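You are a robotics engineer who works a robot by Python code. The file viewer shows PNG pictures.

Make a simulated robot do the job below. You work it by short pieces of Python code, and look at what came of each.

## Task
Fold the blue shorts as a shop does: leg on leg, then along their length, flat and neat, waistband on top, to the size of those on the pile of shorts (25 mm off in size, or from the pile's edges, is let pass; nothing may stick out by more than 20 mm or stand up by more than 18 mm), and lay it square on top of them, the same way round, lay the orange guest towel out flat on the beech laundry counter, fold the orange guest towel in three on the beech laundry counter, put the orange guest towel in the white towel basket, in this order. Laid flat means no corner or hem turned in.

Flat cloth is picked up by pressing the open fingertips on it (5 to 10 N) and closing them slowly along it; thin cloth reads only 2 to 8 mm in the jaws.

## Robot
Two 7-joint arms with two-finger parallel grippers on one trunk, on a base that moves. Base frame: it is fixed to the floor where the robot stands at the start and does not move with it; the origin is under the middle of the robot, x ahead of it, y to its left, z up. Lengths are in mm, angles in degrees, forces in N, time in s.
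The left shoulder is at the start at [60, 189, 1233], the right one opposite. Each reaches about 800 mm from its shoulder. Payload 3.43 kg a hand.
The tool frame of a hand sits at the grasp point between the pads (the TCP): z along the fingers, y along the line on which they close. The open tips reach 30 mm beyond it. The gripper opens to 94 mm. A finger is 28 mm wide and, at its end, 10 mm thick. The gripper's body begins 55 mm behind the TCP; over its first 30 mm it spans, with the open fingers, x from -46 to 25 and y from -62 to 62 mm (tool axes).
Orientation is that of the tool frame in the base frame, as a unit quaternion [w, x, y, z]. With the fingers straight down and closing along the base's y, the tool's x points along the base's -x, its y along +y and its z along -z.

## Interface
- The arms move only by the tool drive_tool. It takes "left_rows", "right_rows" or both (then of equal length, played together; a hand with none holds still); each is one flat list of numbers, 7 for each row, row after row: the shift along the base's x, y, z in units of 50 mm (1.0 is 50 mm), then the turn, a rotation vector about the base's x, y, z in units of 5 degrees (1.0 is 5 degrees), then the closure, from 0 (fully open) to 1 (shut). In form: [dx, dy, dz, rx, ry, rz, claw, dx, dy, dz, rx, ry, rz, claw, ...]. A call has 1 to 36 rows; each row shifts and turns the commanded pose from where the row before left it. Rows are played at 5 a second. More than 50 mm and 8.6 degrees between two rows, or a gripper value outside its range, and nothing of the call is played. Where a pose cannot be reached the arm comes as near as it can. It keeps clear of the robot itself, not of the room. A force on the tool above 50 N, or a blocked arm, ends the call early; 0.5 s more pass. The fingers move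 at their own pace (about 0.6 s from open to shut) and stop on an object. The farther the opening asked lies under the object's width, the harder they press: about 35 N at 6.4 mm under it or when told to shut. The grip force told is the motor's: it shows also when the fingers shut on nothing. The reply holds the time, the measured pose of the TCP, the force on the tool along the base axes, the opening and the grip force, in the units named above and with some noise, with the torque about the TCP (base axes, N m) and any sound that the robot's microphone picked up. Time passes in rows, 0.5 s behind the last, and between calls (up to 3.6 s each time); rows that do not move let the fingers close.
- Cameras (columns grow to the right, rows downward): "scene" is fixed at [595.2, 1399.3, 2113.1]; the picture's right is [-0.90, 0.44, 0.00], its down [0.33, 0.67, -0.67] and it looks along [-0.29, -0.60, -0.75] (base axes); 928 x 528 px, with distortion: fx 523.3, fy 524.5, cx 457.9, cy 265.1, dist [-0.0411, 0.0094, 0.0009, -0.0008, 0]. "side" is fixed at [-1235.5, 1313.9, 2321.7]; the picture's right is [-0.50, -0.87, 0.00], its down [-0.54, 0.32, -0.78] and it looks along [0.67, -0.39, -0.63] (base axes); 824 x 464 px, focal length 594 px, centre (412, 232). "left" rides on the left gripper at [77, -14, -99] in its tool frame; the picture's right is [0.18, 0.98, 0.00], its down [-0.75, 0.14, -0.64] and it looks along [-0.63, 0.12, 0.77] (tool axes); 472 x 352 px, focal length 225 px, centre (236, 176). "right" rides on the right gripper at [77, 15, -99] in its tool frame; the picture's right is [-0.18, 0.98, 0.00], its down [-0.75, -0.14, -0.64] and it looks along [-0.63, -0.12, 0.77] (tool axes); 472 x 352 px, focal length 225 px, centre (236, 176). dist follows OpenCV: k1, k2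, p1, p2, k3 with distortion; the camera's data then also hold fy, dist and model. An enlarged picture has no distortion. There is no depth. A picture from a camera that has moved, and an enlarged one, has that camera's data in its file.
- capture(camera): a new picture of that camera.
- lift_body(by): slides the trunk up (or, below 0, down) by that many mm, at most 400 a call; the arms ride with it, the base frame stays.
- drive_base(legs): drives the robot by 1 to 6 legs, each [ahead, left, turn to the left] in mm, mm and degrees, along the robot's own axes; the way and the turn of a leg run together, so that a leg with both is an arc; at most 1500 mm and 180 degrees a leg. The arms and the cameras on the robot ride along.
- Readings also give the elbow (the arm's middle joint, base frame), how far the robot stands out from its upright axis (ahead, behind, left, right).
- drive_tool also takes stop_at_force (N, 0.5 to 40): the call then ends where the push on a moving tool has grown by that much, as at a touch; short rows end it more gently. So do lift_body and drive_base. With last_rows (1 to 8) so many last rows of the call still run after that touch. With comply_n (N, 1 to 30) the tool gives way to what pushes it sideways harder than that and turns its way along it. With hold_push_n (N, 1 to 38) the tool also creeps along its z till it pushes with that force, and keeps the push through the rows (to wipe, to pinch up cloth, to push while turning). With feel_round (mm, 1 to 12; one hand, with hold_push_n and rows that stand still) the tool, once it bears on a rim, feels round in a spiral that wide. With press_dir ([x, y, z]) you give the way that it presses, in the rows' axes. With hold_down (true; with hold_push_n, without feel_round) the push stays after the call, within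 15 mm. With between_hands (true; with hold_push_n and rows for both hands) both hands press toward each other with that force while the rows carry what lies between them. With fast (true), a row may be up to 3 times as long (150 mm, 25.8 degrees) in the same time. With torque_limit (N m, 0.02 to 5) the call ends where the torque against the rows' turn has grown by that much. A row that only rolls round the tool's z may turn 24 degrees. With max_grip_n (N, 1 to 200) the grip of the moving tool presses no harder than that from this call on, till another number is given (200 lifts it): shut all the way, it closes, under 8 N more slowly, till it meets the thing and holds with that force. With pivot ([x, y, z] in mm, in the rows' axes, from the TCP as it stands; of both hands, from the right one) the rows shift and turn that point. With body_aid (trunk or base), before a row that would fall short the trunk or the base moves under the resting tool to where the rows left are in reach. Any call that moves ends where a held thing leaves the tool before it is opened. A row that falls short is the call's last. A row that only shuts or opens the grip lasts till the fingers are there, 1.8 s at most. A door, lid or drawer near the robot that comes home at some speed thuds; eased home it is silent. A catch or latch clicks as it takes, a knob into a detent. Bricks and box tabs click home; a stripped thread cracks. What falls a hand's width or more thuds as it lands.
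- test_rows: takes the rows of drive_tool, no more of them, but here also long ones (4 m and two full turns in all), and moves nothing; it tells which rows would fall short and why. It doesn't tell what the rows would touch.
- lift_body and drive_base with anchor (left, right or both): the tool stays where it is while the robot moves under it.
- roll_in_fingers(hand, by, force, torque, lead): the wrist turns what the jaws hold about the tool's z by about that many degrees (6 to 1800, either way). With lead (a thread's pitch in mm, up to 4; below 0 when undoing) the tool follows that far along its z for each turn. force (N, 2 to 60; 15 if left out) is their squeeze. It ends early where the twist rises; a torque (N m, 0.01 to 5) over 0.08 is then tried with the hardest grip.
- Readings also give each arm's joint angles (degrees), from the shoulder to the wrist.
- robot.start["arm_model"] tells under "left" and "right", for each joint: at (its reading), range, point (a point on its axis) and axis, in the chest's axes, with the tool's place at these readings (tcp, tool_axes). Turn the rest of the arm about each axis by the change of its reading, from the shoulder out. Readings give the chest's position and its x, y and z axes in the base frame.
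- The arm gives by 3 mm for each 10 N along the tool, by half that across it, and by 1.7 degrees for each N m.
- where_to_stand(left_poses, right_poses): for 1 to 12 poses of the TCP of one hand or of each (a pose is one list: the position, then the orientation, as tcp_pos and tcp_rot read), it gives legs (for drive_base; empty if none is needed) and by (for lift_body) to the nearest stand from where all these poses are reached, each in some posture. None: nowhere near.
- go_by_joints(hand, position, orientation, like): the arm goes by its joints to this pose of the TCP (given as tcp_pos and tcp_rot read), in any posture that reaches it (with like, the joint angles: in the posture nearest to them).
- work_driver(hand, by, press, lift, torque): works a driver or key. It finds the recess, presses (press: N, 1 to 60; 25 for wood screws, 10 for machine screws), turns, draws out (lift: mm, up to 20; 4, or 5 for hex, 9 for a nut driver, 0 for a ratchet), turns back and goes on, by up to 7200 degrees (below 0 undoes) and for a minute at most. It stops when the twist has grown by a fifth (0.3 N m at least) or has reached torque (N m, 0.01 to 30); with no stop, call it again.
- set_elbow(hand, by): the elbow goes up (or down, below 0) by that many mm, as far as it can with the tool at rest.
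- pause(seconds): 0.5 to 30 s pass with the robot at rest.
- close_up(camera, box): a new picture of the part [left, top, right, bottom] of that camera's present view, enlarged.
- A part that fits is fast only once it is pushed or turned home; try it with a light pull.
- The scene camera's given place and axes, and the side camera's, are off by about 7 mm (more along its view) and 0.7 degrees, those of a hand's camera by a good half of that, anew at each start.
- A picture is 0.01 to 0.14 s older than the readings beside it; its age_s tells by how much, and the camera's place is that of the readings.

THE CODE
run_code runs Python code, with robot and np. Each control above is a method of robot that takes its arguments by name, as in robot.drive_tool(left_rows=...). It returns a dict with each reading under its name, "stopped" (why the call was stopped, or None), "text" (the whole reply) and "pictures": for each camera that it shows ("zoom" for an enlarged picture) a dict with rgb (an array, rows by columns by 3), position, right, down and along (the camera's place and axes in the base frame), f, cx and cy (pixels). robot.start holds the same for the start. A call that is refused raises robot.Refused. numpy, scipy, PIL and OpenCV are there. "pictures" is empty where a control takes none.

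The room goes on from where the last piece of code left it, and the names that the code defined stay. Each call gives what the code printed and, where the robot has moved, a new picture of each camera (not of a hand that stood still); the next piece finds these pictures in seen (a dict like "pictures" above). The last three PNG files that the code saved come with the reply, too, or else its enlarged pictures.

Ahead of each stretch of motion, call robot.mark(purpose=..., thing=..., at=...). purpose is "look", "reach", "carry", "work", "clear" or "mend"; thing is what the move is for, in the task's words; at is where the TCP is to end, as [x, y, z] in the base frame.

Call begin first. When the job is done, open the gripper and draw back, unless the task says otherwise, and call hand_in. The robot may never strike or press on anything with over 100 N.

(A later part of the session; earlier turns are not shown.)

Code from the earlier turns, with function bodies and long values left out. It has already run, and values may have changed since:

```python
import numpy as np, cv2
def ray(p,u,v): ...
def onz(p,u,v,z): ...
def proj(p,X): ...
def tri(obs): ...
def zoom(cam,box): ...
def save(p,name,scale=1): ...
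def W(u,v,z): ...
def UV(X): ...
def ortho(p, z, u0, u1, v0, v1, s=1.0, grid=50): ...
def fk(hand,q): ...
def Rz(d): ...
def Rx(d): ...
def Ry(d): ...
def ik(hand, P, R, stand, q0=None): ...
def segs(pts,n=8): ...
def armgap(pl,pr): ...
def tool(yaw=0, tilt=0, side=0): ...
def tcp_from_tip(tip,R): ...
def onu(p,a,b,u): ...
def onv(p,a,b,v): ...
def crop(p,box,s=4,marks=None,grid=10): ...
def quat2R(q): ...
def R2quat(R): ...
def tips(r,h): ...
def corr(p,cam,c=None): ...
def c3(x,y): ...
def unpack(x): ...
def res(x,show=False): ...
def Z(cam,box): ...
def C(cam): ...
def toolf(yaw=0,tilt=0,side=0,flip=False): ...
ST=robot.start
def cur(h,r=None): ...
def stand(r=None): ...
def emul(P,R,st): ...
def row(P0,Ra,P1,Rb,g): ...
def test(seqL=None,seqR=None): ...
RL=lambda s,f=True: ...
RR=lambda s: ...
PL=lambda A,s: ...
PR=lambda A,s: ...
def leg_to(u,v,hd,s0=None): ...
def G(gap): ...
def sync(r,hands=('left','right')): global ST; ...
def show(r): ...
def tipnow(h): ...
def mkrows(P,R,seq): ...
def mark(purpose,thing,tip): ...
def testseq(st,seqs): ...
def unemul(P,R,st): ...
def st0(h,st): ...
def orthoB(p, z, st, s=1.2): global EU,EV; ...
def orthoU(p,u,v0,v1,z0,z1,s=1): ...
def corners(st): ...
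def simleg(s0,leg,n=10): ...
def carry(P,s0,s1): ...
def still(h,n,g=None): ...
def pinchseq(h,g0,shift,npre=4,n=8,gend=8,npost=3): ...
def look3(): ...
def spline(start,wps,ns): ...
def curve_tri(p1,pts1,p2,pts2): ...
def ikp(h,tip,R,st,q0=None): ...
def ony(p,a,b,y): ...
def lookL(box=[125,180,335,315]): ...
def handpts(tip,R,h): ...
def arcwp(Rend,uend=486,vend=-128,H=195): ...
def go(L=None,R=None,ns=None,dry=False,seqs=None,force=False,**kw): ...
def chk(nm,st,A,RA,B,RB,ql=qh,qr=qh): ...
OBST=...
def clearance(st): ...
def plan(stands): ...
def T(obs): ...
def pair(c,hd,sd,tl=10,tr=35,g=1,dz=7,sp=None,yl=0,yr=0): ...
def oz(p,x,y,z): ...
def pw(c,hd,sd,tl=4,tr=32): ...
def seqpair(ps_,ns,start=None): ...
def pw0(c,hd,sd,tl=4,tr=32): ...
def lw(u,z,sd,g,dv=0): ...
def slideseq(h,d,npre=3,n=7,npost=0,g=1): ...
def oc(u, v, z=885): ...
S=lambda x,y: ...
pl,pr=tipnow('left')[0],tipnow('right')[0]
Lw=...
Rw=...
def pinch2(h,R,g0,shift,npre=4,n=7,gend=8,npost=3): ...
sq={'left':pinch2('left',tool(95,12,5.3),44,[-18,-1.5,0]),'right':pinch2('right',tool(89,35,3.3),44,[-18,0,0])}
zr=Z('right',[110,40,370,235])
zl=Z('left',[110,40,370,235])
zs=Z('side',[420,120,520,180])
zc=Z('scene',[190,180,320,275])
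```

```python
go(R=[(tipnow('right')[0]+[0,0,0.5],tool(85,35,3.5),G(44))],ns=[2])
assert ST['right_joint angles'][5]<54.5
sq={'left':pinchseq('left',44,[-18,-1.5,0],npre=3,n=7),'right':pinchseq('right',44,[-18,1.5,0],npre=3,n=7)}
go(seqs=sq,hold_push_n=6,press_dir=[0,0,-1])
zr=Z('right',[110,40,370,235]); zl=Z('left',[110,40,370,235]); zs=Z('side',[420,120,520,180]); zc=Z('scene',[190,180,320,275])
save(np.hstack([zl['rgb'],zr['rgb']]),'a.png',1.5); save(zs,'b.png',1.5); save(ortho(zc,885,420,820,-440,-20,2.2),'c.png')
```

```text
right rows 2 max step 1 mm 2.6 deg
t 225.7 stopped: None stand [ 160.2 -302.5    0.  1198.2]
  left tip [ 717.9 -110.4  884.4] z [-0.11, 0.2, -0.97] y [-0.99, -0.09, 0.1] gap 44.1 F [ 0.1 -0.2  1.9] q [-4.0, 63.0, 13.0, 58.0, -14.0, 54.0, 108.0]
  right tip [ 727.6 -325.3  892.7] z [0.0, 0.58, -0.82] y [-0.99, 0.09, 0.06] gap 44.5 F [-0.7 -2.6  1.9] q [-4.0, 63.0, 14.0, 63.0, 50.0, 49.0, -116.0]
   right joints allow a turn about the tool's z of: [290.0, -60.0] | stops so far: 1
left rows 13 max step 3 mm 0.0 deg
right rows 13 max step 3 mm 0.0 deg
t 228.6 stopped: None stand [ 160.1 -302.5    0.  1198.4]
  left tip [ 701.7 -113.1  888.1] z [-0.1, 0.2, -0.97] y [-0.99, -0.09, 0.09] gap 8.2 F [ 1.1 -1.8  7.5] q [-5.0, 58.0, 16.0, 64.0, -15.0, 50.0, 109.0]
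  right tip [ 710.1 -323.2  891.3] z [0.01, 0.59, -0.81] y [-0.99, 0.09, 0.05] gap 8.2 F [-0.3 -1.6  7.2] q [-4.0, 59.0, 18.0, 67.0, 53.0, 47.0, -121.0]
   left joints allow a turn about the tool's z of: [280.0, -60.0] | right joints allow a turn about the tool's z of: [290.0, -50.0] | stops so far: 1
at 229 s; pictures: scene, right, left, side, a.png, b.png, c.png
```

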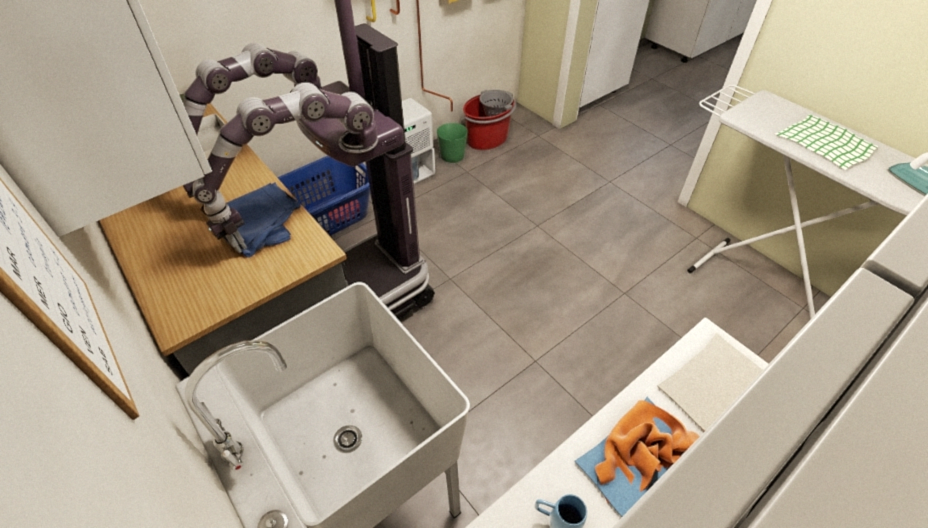

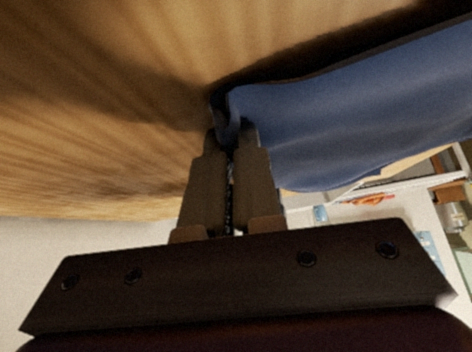

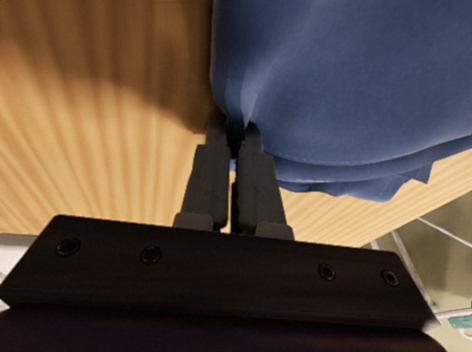

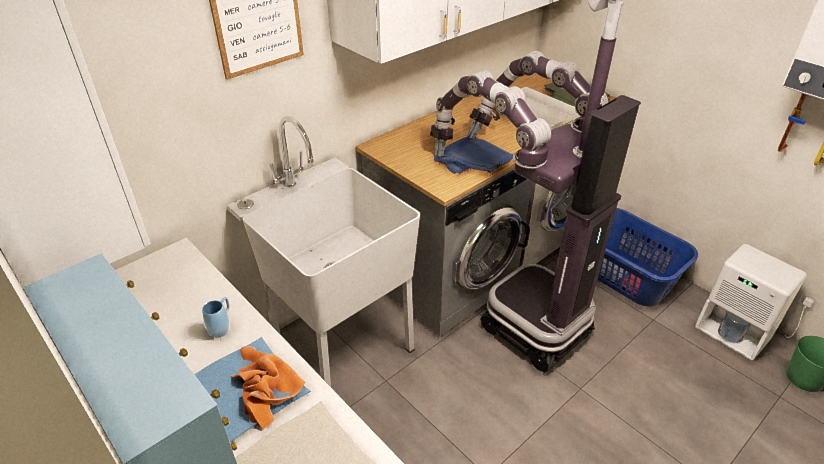

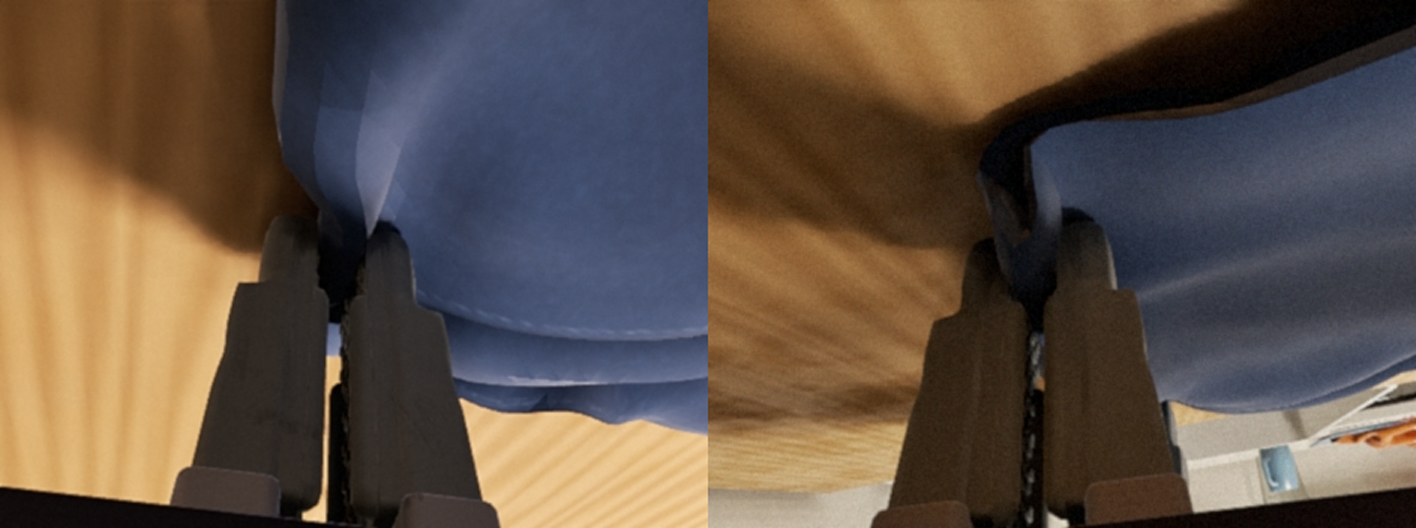

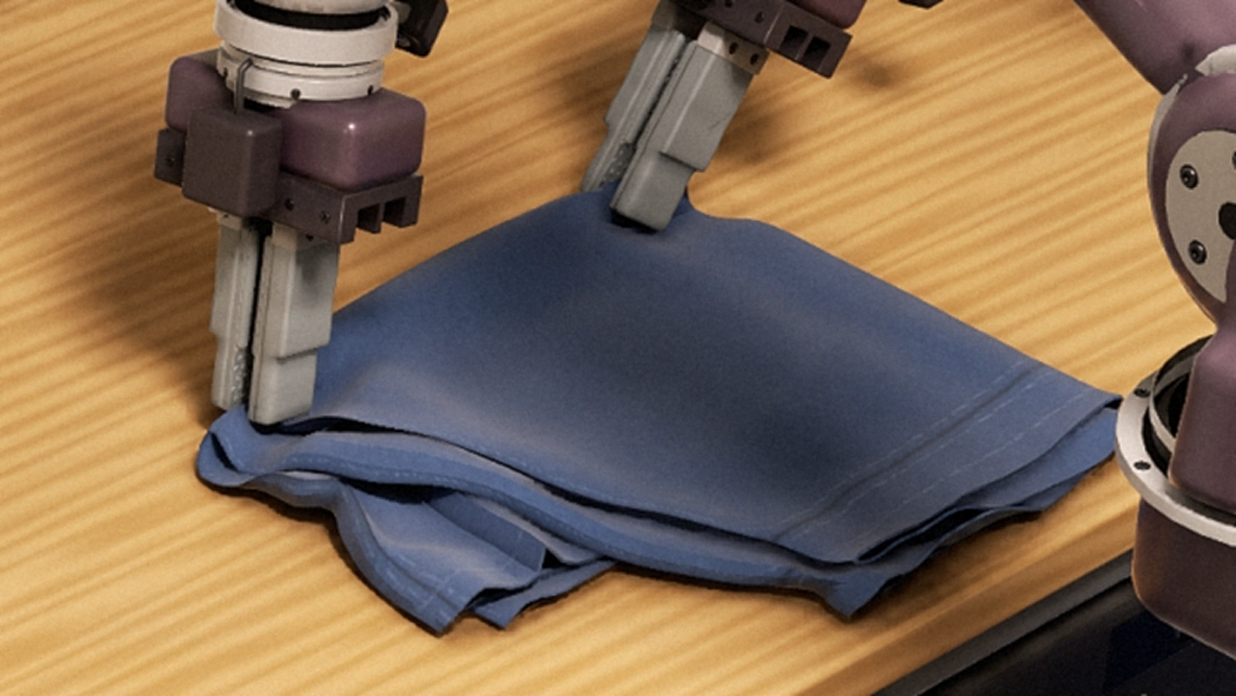

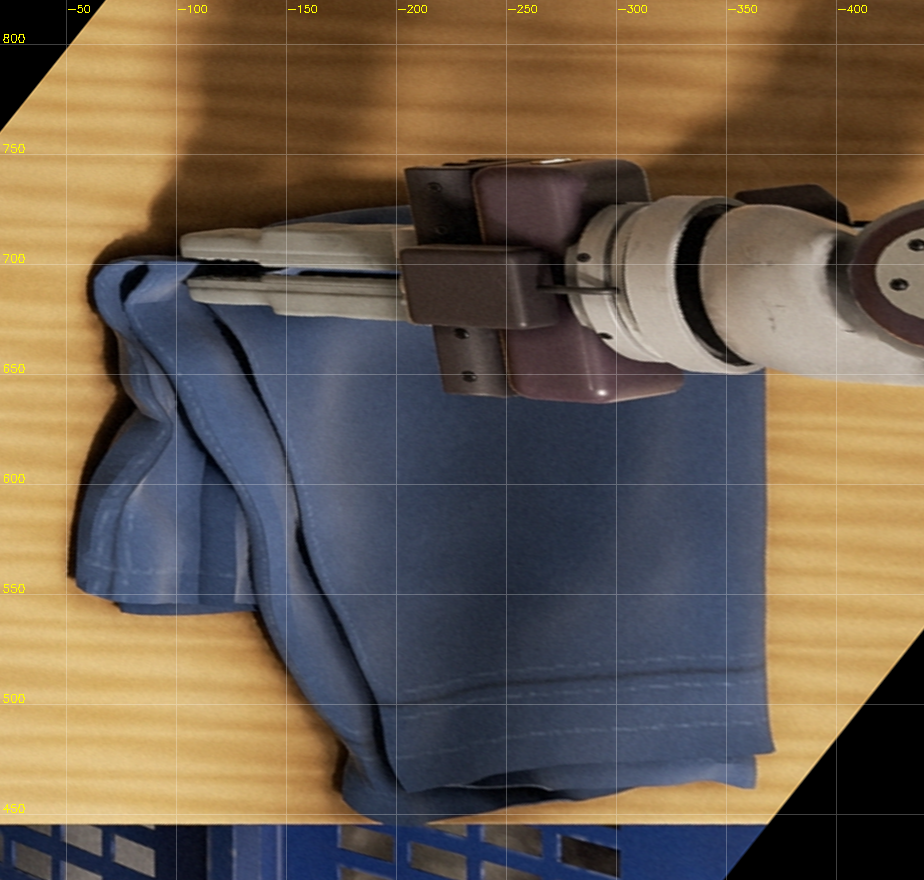

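```python
SP=211.
def pf(c,hd,sd,tl=12,tr=35,yl=1,yr=-4,g=1,sp=None): return pair(c,hd,sd,tl=tl,tr=tr,dz=4,yl=yl,yr=yr,g=g,sp=sp)
ps_=[pf((668,-214,955),92,-4),pf((612,-190,1075),90,-15),pf((570,-150,1200),88,-25)]
mark('carry','blue shorts',ps_[-1][0][0])
go(L=[p[0] for p in ps_],R=[p[1] for p in ps_],ns=[6,5,7])
a=Z('scene',[200,110,330,245]); b=Z('side',[420,80,530,175])
save(a,'a.png',1.5); save(b,'b.png',1.6)
```

```text
left rows 18 max step 30 mm 2.2 deg
right rows 18 max step 31 mm 2.2 deg
t 232.7 stopped: None stand [ 160.1 -302.5    0.  1201.6]
  left tip [ 571.9  -42.8 1196.1] z [0.41, 0.2, -0.89] y [-0.91, 0.02, -0.42] gap 5.5 F [-0.4 -0.7 -1.6] q [6.0, -14.0, 17.0, 118.0, -16.0, 34.0, 97.0]
  right tip [ 565.  -255.2 1201.8] z [0.4, 0.53, -0.75] y [-0.9, 0.09, -0.42] gap 7.4 F [-1.  -2.8 -1.7] q [-25.0, -10.0, 19.0, 116.0, 50.0, 24.0, -108.0]
   left joints allow a turn about the tool's z of: [270.0, -70.0] | right joints allow a turn about the tool's z of: [280.0, -70.0] | stops so far: 1
at 233 s; pictures: scene, right, left, side, a.png, b.png
```

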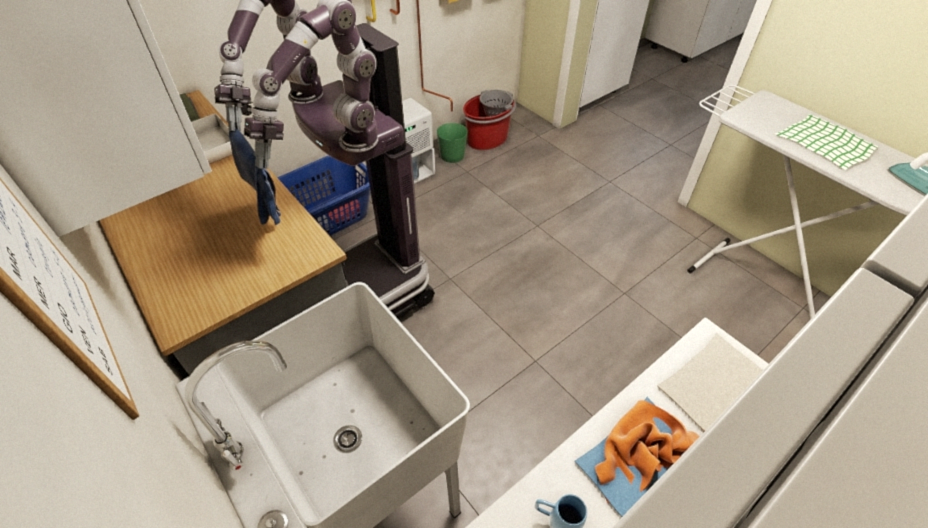

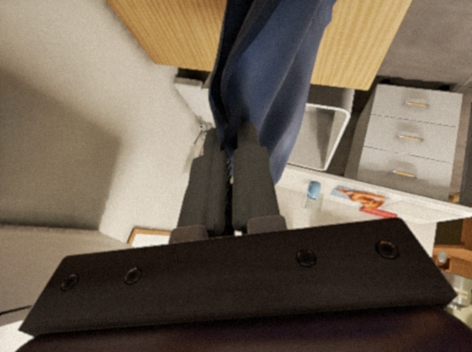

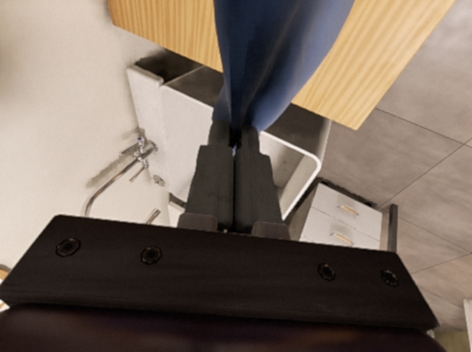

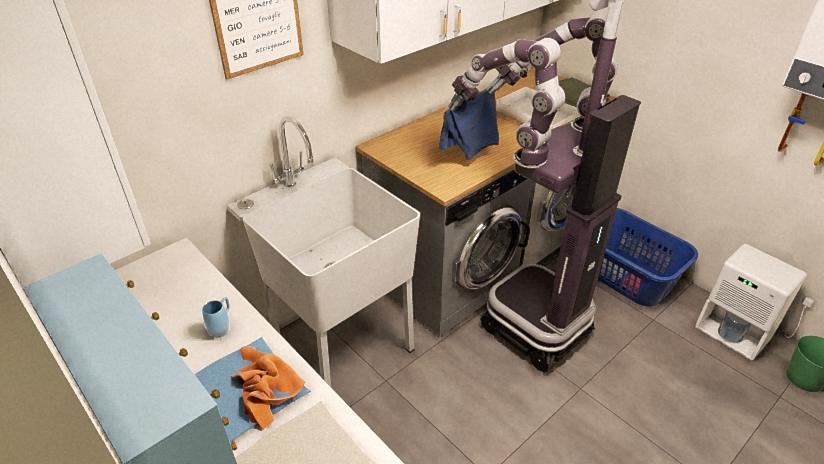

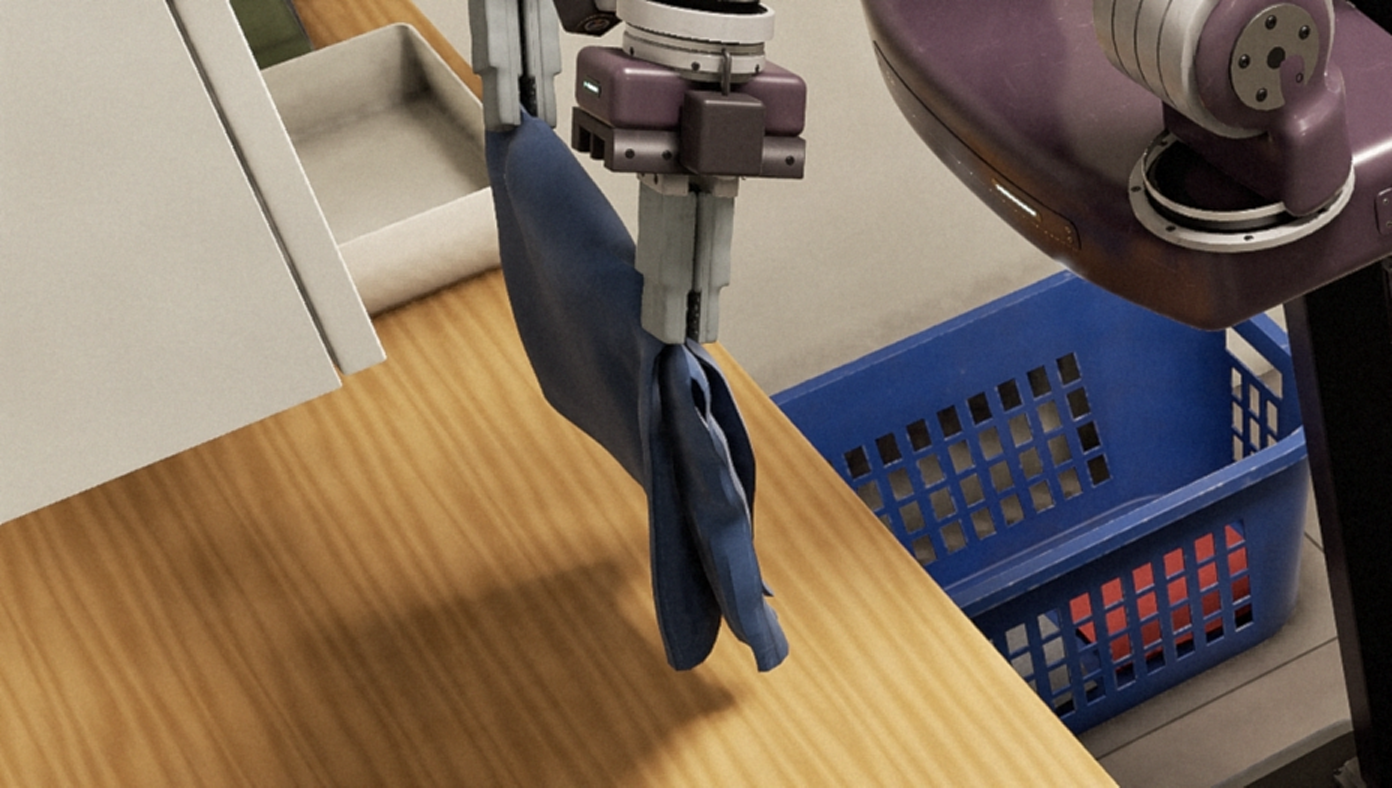

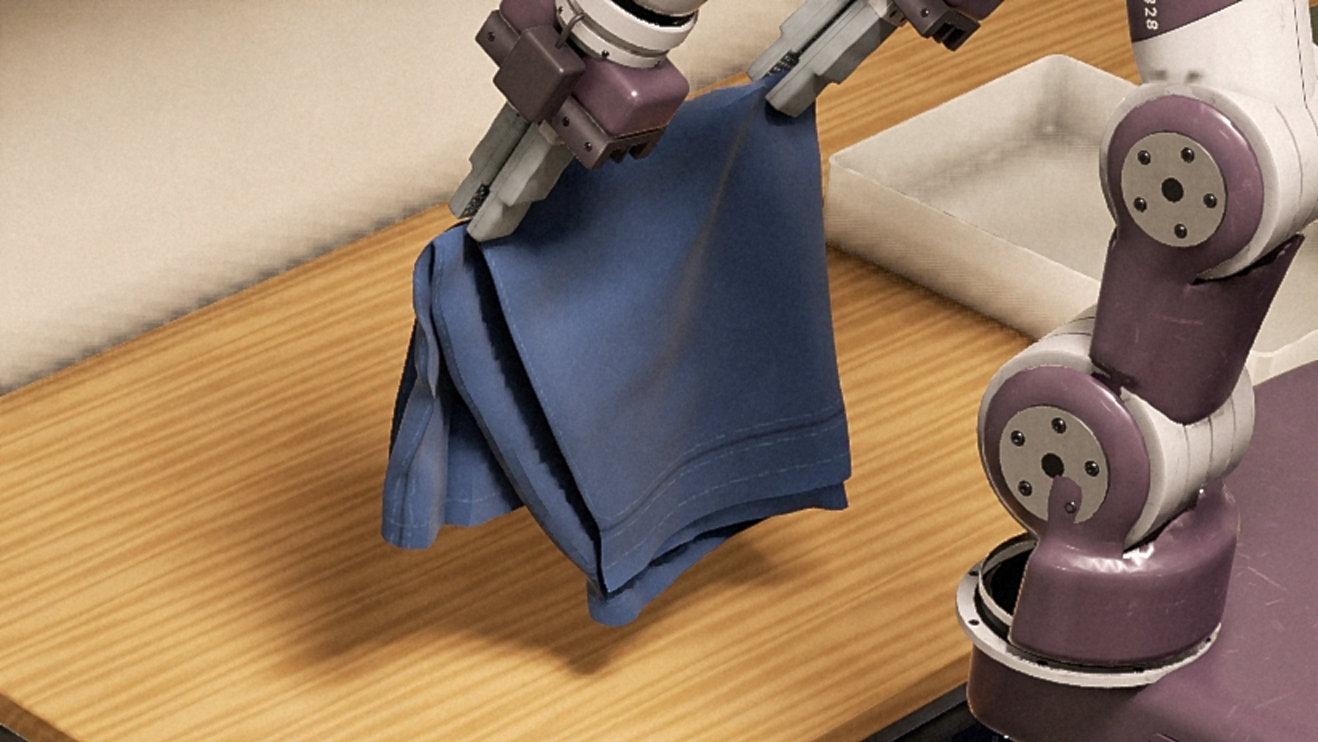

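```python
tl,tr=tipnow('left')[0],tipnow('right')[0]
A=lambda x,y:(a,x/1.5,y/1.5); B=lambda x,y:(b,x/1.6,y/1.6)
for nm,o in [('T hem',[A(767,670),B(395,545)]),('waist T out',[A(722,640),B(612,624)]),('waist B out',[A(768,596),B(607,594)])]:
    X,e=T(o); print(nm,X,X-tl,e)
print('B hem',[UV(onz(a,682/1.5,668/1.5,z_))-tl for z_ in (1010,1025,1040)])
print('leg inner',[UV(onz(a,547/1.5,402/1.5,z_))-tr for z_ in (1010,1025,1040)])
print('waist inner',[onu(b,846/1.6,507/1.6,u_)-tr for u_ in (520,540,560)])
c=Z('scene',[248,150,284,180]); d=Z('side',[440,95,470,117]); e=Z('left',[190,90,290,165])
save(np.hstack([c['rgb'][:464,150:750],d['rgb'][:,100:724]]),'a.png',1); save(e,'b.png',1.6)
```

```text
T hem [ 592.    -7.6 1008.6] [  20.    35.2 -187.5] [0.3, 0.3]
waist T out [ 572.9 -169.3  900.3] [   1.  -126.6 -295.8] [0.9, 0.9]
waist B out [ 548.  -134.1  946.2] [ -23.9  -91.3 -249.9] [0.6, 0.6]
B hem [array([  54.8,    6.8, -186.1]), array([  58.3,   24.2, -171.1]), array([  61.8,   41.6, -156.1])]
leg inner [array([  27.3,  -38.2, -191.8]), array([  31.2,  -17.4, -176.8]), array([  35.2,    3.5, -161.8])]
waist inner [array([ -45. ,  -48.1, -254.7]), array([ -25. ,  -73.8, -273.8]), array([  -5. ,  -99.6, -293. ])]
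at 234 s; pictures: a.png, b.png
```

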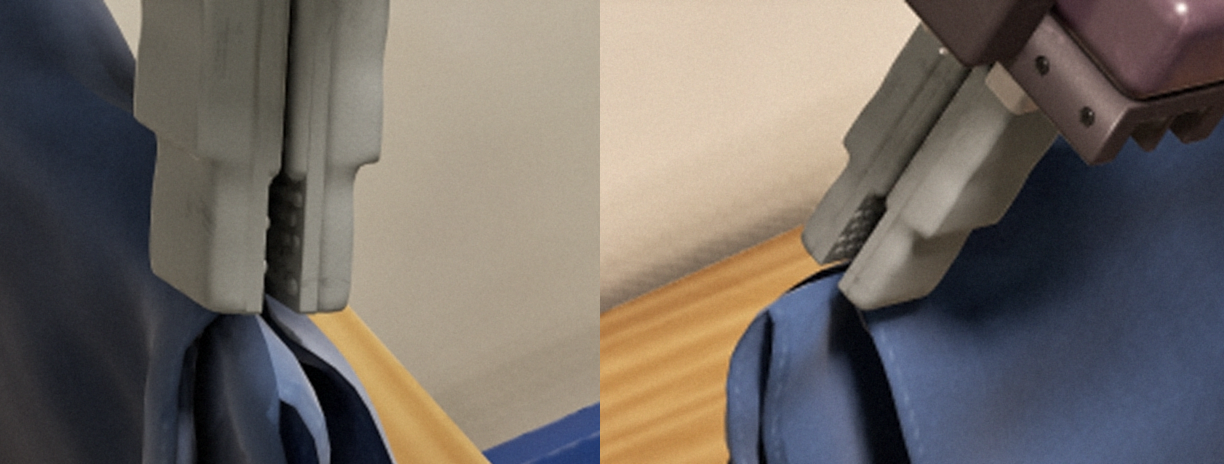

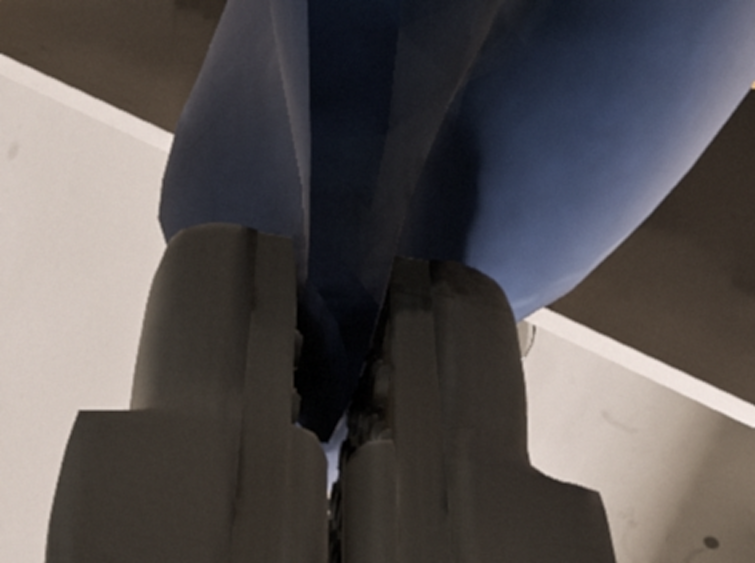

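```python
r=robot.pause(seconds=3); sync(r); show(r)
c2=Z('scene',[248,150,284,180]); d2=Z('side',[440,95,470,117]); e2=Z('left',[190,90,290,165])
save(np.vstack([np.hstack([c['rgb'][:464,150:750],d['rgb'][:,100:724]]),np.hstack([c2['rgb'][:464,150:750],d2['rgb'][:,100:724]])]),'a.png',1); save(np.hstack([e['rgb'],e2['rgb']]),'b.png',1.4)
```

```text
t 237.4 stopped: None stand [ 160.2 -302.5    0.  1201.6]
  left tip [ 571.9  -42.8 1196. ] z [0.41, 0.2, -0.89] y [-0.91, 0.02, -0.42] gap 5.5 F [-0.3 -0.8 -1.5] q [6.0, -14.0, 17.0, 118.0, -16.0, 34.0, 97.0]
  right tip [ 565.4 -255.1 1202.1] z [0.4, 0.53, -0.75] y [-0.9, 0.09, -0.42] gap 7.4 F [-1.5 -2.9 -1.5] q [-25.0, -9.0, 19.0, 116.0, 50.0, 24.0, -108.0]
   stops so far: 1
at 237 s; pictures: scene, side, a.png, b.png
```

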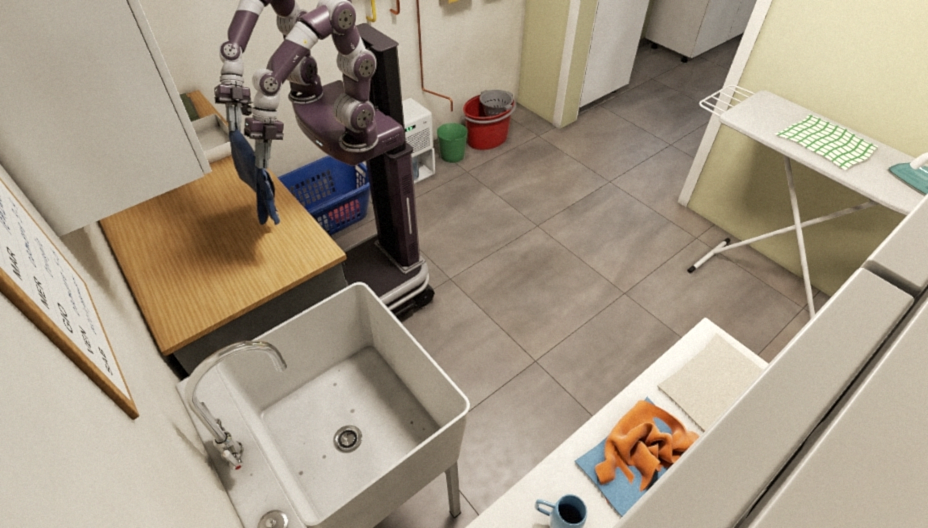

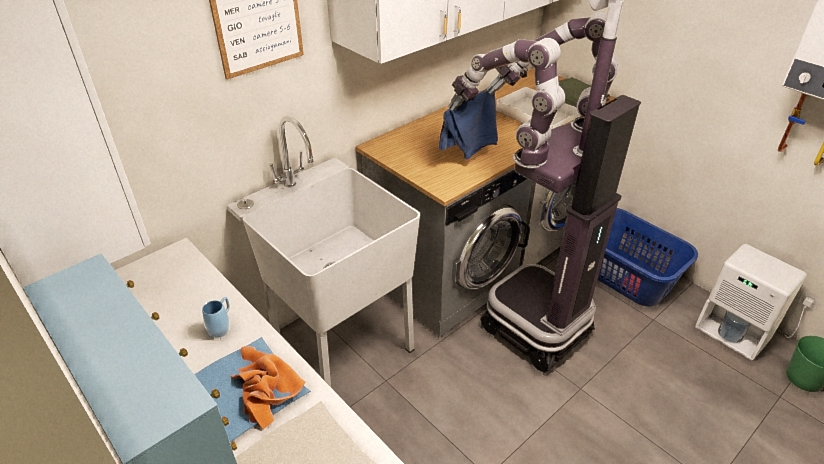

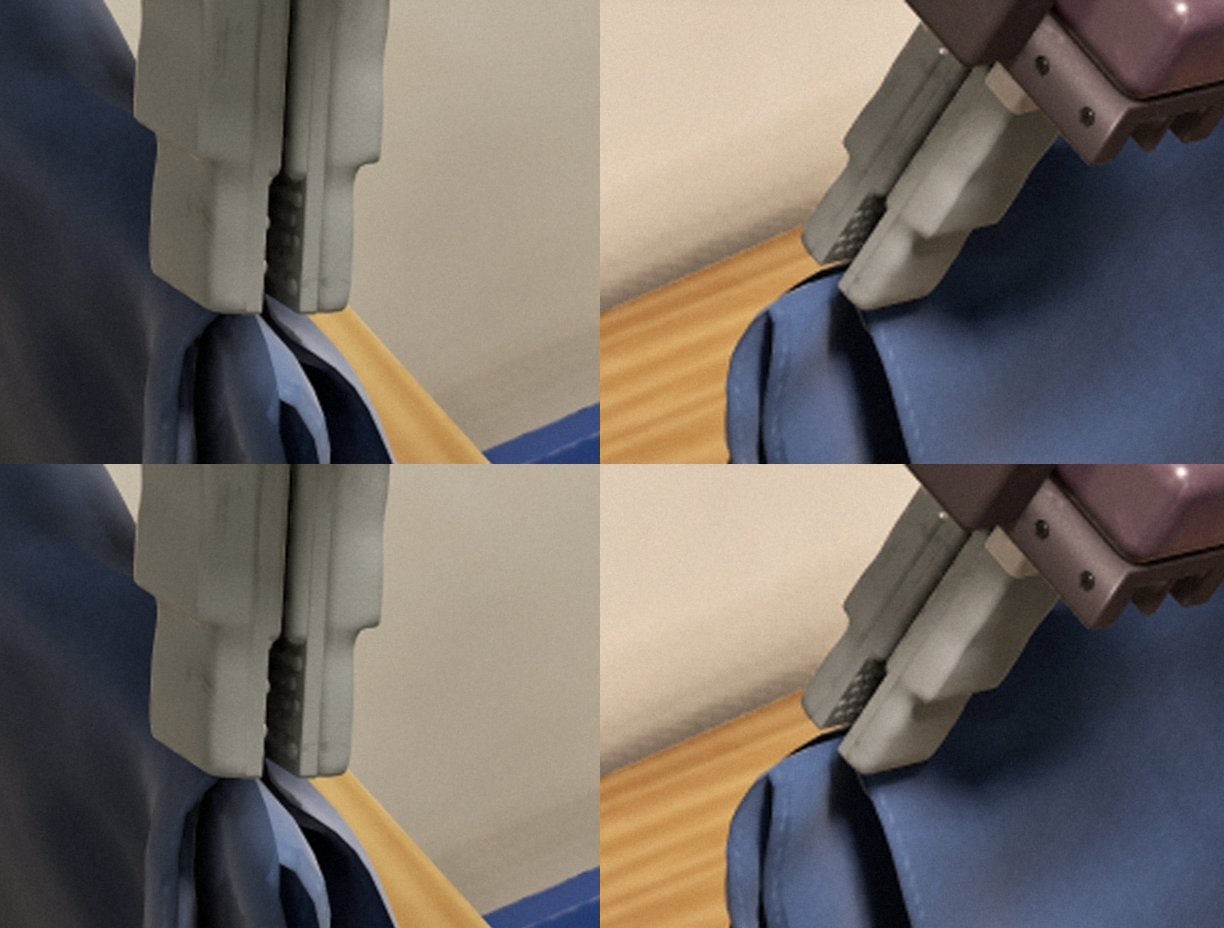

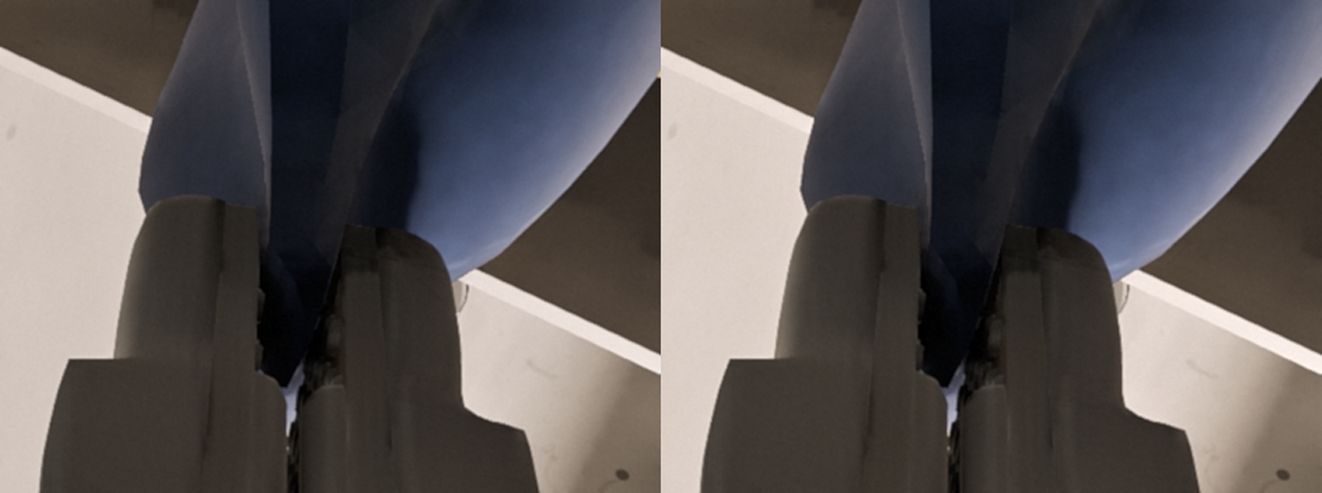

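```python
import itertools
sP=(183,-575,-90); s0=stand(); best=[]
for u,v,hd in itertools.product((60,80,100,120,140),(-380,-420,-460,-500,-530),(-30,-45,-60,-75,-90)):
    m=(u,v,hd); l1=leg_to(*m,s0=s0); l2=leg_to(*sP,s0=m)
    pts=simleg(s0,l1,12)+simleg(m,l2,12)
    c_=[clearance(x)[1] for x in pts]
    best.append((min(c_[:-1]),sorted(c_)[3],-np.hypot(*l1[:2])-np.hypot(*l2[:2]),m))
best.sort(reverse=True); print(best[:6], clearance(sP), clearance(s0))
def pp(u,v,z,sd,tr=35,hd=-3.5,tl=12):  # by the right tip
    d=np.array([np.cos(np.radians(hd)),np.sin(np.radians(hd)),0])*209/2
    return pair(np.array([u,v,z])+d,hd,sd,tl=tl,tr=tr,dz=4,yl=1,yr=-4,sp=209)
for zt in (1200,1150):
  st=sP+(zt,); ql=np.array(ST['left_joint angles']); qr=np.array(ST['right_joint angles'])
  for w in [pp(553,-940,1200,-30),pp(553,-965,1150,-30),pp(553,-1030,1085,-30),pp(553,-1090,1020,-33),pp(553,-1135,970,-38,38),pp(553,-1160,945,-42,42),pp(553,-1182,920,-45,45)]:
    ql,qr=chk('%d %s'%(zt,w[1][0].round()),st,w[0][0],w[0][1],w[1][0],w[1][1],ql,qr)
```

```text
[(2, 17, np.float64(-363.38567680754454), (60, -420, -30)), (2, 4, np.float64(-366.55608528768084), (60, -380, -45)), (1, 13, np.float64(-365.1215699194362), (60, -460, -30)), (0, 18, np.float64(-369.54713106889403), (60, -380, -30)), (0, 10, np.float64(-338.752970955936), (80, -420, -30)), (0, 10, np.float64(-343.72747253335183), (80, -380, -30))] ('door2', 17) ('door1', 23)
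1200 [ 553. -940. 1204.] err 0 0 gap 46 [60.  8. 24. 81. 28. 45. 15.] [-66.  27.  19.  63. -27.  30.  -7.] Lwrist [ 718. -836. 1399.] Lelbow [ 491. -703. 1473.]
1200 [ 553. -965. 1154.] err 0 0 gap 61 [57. 14. 25. 82. 32. 37. 12.] [-63.  32.  19.  64. -30.  23.  -5.] Lwrist [ 718. -861. 1349.] Lelbow [ 509. -723. 1458.]
1200 [  553. -1030.  1089.] err 0 0 gap 88 [50. 27. 23. 77. 33. 28. 15.] [-57.  45.  17.  57. -24.  18. -15.] Lwrist [ 718. -926. 1284.] Lelbow [ 537. -773. 1418.]
1200 [  553. -1090.  1024.] err 0 0 gap 109 [45. 41. 21. 70. 42. 22. 10.] [-53.  60.  14.  46. -23.  15. -20.] Lwrist [ 718. -976. 1213.] Lelbow [ 558. -817. 1365.]
1200 [  553. -1135.   974.] err 0 0 gap 125 [43. 53. 19. 62. 61. 19. -5.] [-49.  74.  10.  35. -24.  10. -25.] Lwrist [  719. -1004.  1151.] Lelbow [ 569. -844. 1314.]
1200 [  553. -1160.   949.] err 0 0 gap 127 [ 42.  60.  17.  57.  74.  19. -17.] [-47.  85.   8.  25.  -9.   6. -44.] Lwrist [  720. -1017.  1116.] Lelbow [ 574. -856. 1281.]
1200 [  553. -1182.   924.] err 0 6 gap 131 [ 41.  68.  15.  51.  82.  19. -22.] [-45. 105. -12.  20.  16.   7. -72.] Lwrist [  720. -1030.  1083.] Lelbow [ 576. -866. 1246.]
1150 [ 553. -940. 1204.] err 0 0 gap 43 [60.  8. 21. 75. 25. 53. 20.] [-66.  27.  17.  57. -22.  39. -14.] Lwrist [ 718. -836. 1399.] Lelbow [ 484. -699. 1430.]
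1150 [ 553. -965. 1154.] err 0 0 gap 59 [57. 11. 23. 77. 27. 44. 19.] [-63.  30.  18.  60. -23.  31. -13.] Lwrist [ 718. -861. 1349.] Lelbow [ 497. -716. 1417.]
1150 [  553. -1030.  1089.] err 0 0 gap 91 [50. 23. 22. 74. 27. 35. 23.] [-57.  41.  16.  55. -17.  24. -22.] Lwrist [ 718. -926. 1284.] Lelbow [ 524. -762. 1384.]
1150 [  553. -1090.  1024.] err 0 0 gap 108 [45. 36. 21. 68. 34. 27. 19.] [-53.  55.  14.  46. -17.  20. -27.] Lwrist [ 718. -976. 1213.] Lelbow [ 546. -805. 1339.]
1150 [  553. -1135.   974.] err 0 0 gap 125 [43. 47. 19. 63. 49. 22.  7.] [-49.  67.  11.  38. -18.  13. -31.] Lwrist [  719. -1004.  1151.] Lelbow [ 560. -834. 1293.]
1150 [  553. -1160.   949.] err 0 0 gap 127 [42. 53. 18. 59. 63. 20. -5.] [-47.  75.  10.  32.  -8.   6. -45.] Lwrist [  720. -1017.  1116.] Lelbow [ 566. -848. 1265.]
1150 [  553. -1182.   924.] err 0 0 gap 128 [ 41.  60.  16.  55.  73.  20. -13.] [-45.  88.   5.  18.  14.   8. -70.] Lwrist [  720. -1030.  1083.] Lelbow [ 570. -859. 1234.]
at 237 s; pictures: none, as the robot has not moved
```

```python
from scipy.optimize import minimize
sP=(181,-574,-90)
def clr(st):
    cs_=corners(st)[[0,1,3,2]]; pts=np.vstack([np.linspace(cs_[i],cs_[(i+1)%4],25) for i in range(4)]); m=1e9
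    for n,(u0,u1,v0,v1) in OBST.items():
        du=np.maximum(np.maximum(u0-pts[:,0],pts[:,0]-u1),0); dv=np.maximum(np.maximum(v0-pts[:,1],pts[:,1]-v1),0); m=min(m,np.hypot(du,dv).min())
    return m
def cost(x):
    sts=[s0,tuple(x[:3]),tuple(x[3:]),sP]; c=0; L=0
    for a_,b_ in zip(sts[:-1],sts[1:]):
        lg=leg_to(*b_[:3],s0=a_); L+=np.hypot(*lg[:2])+2*abs(lg[2])
        c+=sum(max(0,24-clr(p))**2 for p in simleg(a_,lg,8))
    return c+0.3*L
res=min((minimize(cost,x0,method='Nelder-Mead',options=dict(maxfev=500,xatol=1,fatol=0.5)) for x0 in ([90,-400,-20,100,-510,-75],[110,-450,-30,130,-540,-85])),key=lambda r:r.fun)
print(res.x,res.fun); legsP=plan([tuple(res.x[:3]),tuple(res.x[3:]),sP])
```

```text
[ 113.9 -443.7   -6.8  113.9 -444.   -88.5] 180.07985580652095
[ -38. -144.   -7.] ('door1', 23) end ('door1', 46)
[  0.  -0. -82.] ('door1', 24) end ('door1', 90)
[131.  65.  -1.] ('floorbasket', 18) end ('floorbasket', 18)
at 237 s; pictures: none, as the robot has not moved
```

```python
legsP=plan([(105,-430,-15),(116,-470,-84),sP])
w=pf((560,-140,1226),87,-27,tl=15,sp=209)
mark('carry','blue shorts to the pile',carry(w[0][0],stand(),sP))
go(L=[w[0]],R=[w[1]],ns=[4])
r=robot.drive_base(legs=legsP); sync(r); show(r)
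a=Z('scene',[140,20,400,190]); b=Z('side',[500,40,720,290])
save(a,'a.png',1.3); save(b,'b.png',1.6)
```

```text
[ -38. -134.  -15.] ('door1', 21) end ('door1', 33)
[ 40. -19. -69.] ('door1', 25) end ('door2', 88)
[107.  59.  -6.] ('floorbasket', 18) end ('floorbasket', 18)
left rows 4 max step 9 mm 0.8 deg
right rows 4 max step 10 mm 0.6 deg
t 238.6 stopped: None stand [ 160.2 -302.5    0.  1197.1]
  left tip [ 564.9  -35.3 1226.5] z [0.45, 0.24, -0.86] y [-0.89, 0.03, -0.45] gap 5.5 F [-0.4 -0.  -1.5] q [6.0, -18.0, 16.0, 116.0, -18.0, 38.0, 97.0]
  right tip [ 554.2 -245.  1230.3] z [0.44, 0.52, -0.73] y [-0.88, 0.11, -0.46] gap 7.4 F [-1.5 -3.2 -1.6] q [-29.0, -12.0, 16.0, 117.0, 38.0, 23.0, -93.0]
   left joints allow a turn about the tool's z of: [270.0, -70.0] | right joints allow a turn about the tool's z of: [260.0, -80.0] | stops so far: 1
t 244.3 stopped: None stand [ 181.9 -578.3  -89.6 1197.3]
  left tip [ 452.5 -984.7 1224.9] z [0.24, -0.45, -0.86] y [0.03, 0.89, -0.45] gap 5.1 F [-0.2  0.  -1.5] q [6.0, -18.0, 16.0, 116.0, -18.0, 38.0, 97.0]
  right tip [ 243.4 -972.9 1229.1] z [0.52, -0.44, -0.73] y [0.11, 0.88, -0.45] gap 7.0 F [-3.2  1.8 -1.6] q [-29.0, -12.0, 16.0, 117.0, 38.0, 23.0, -93.0]
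   stops so far: 1
at 245 s; pictures: scene, right, left, side, a.png, b.png
```

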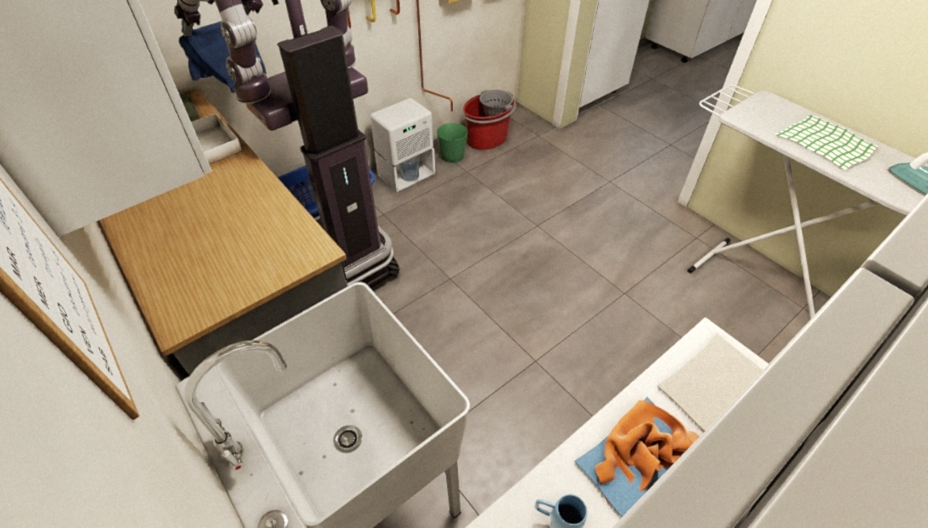

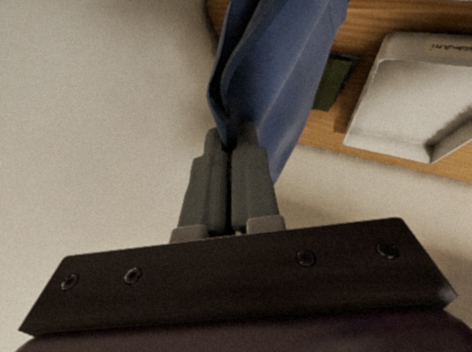

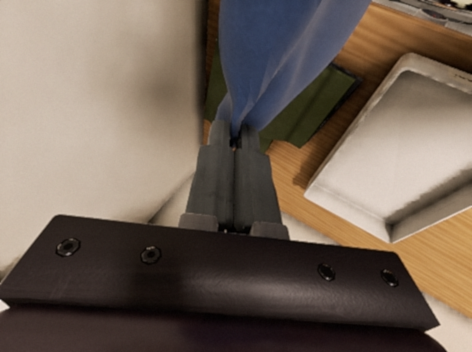

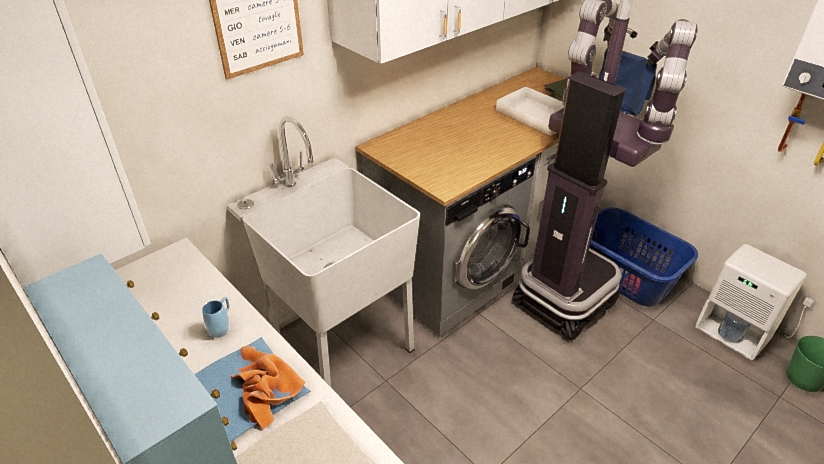

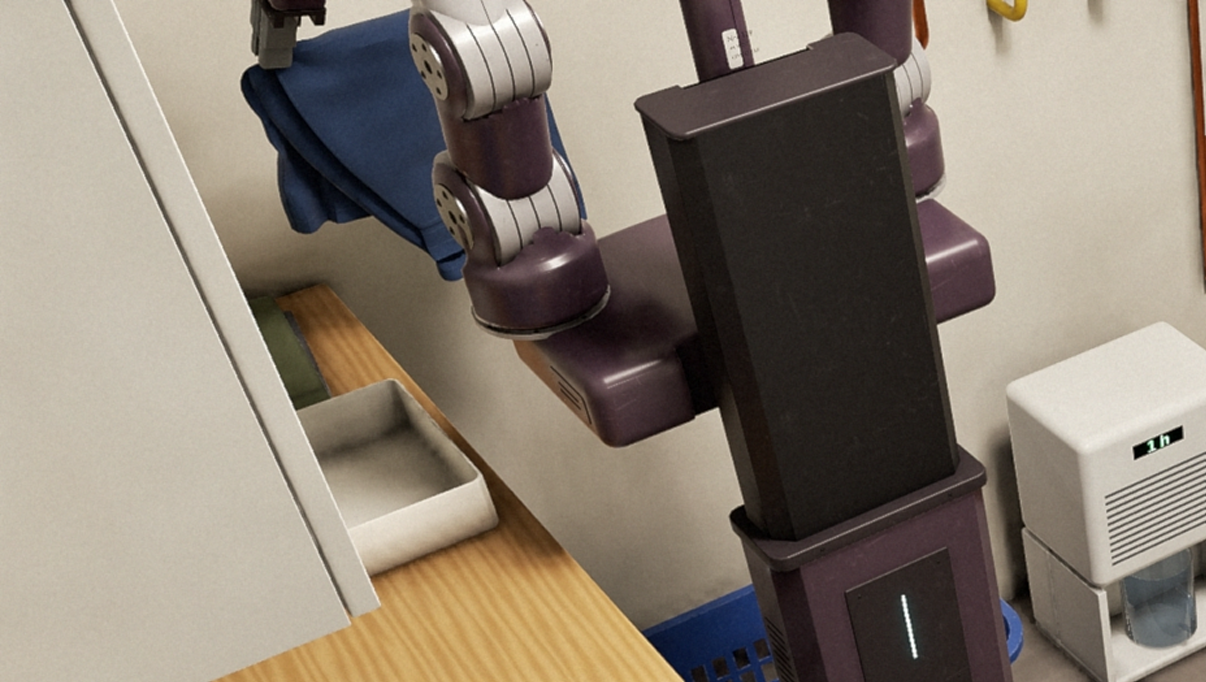

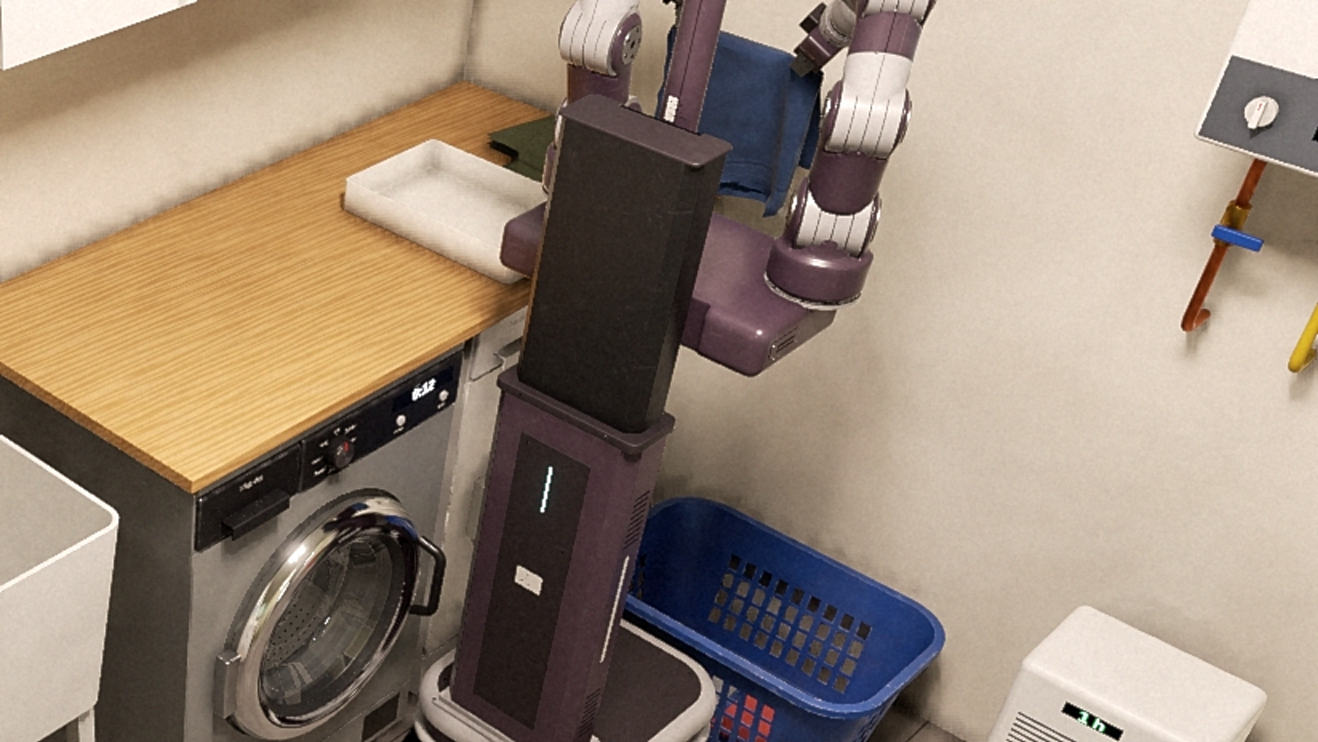

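```python
zl=Z('left',[180,20,440,215]); zr=Z('right',[190,0,470,210])
o1=ortho(zl,905,440,880,-1270,-800,1.6); o2=ortho(zr,905,440,880,-1270,-800,1.6)
save(np.hstack([o1,o2]),'a.png'); save(np.hstack([zl['rgb'],zr['rgb']]),'b.png',1.6)
```

```text
at 249 s; pictures: a.png, b.png
```

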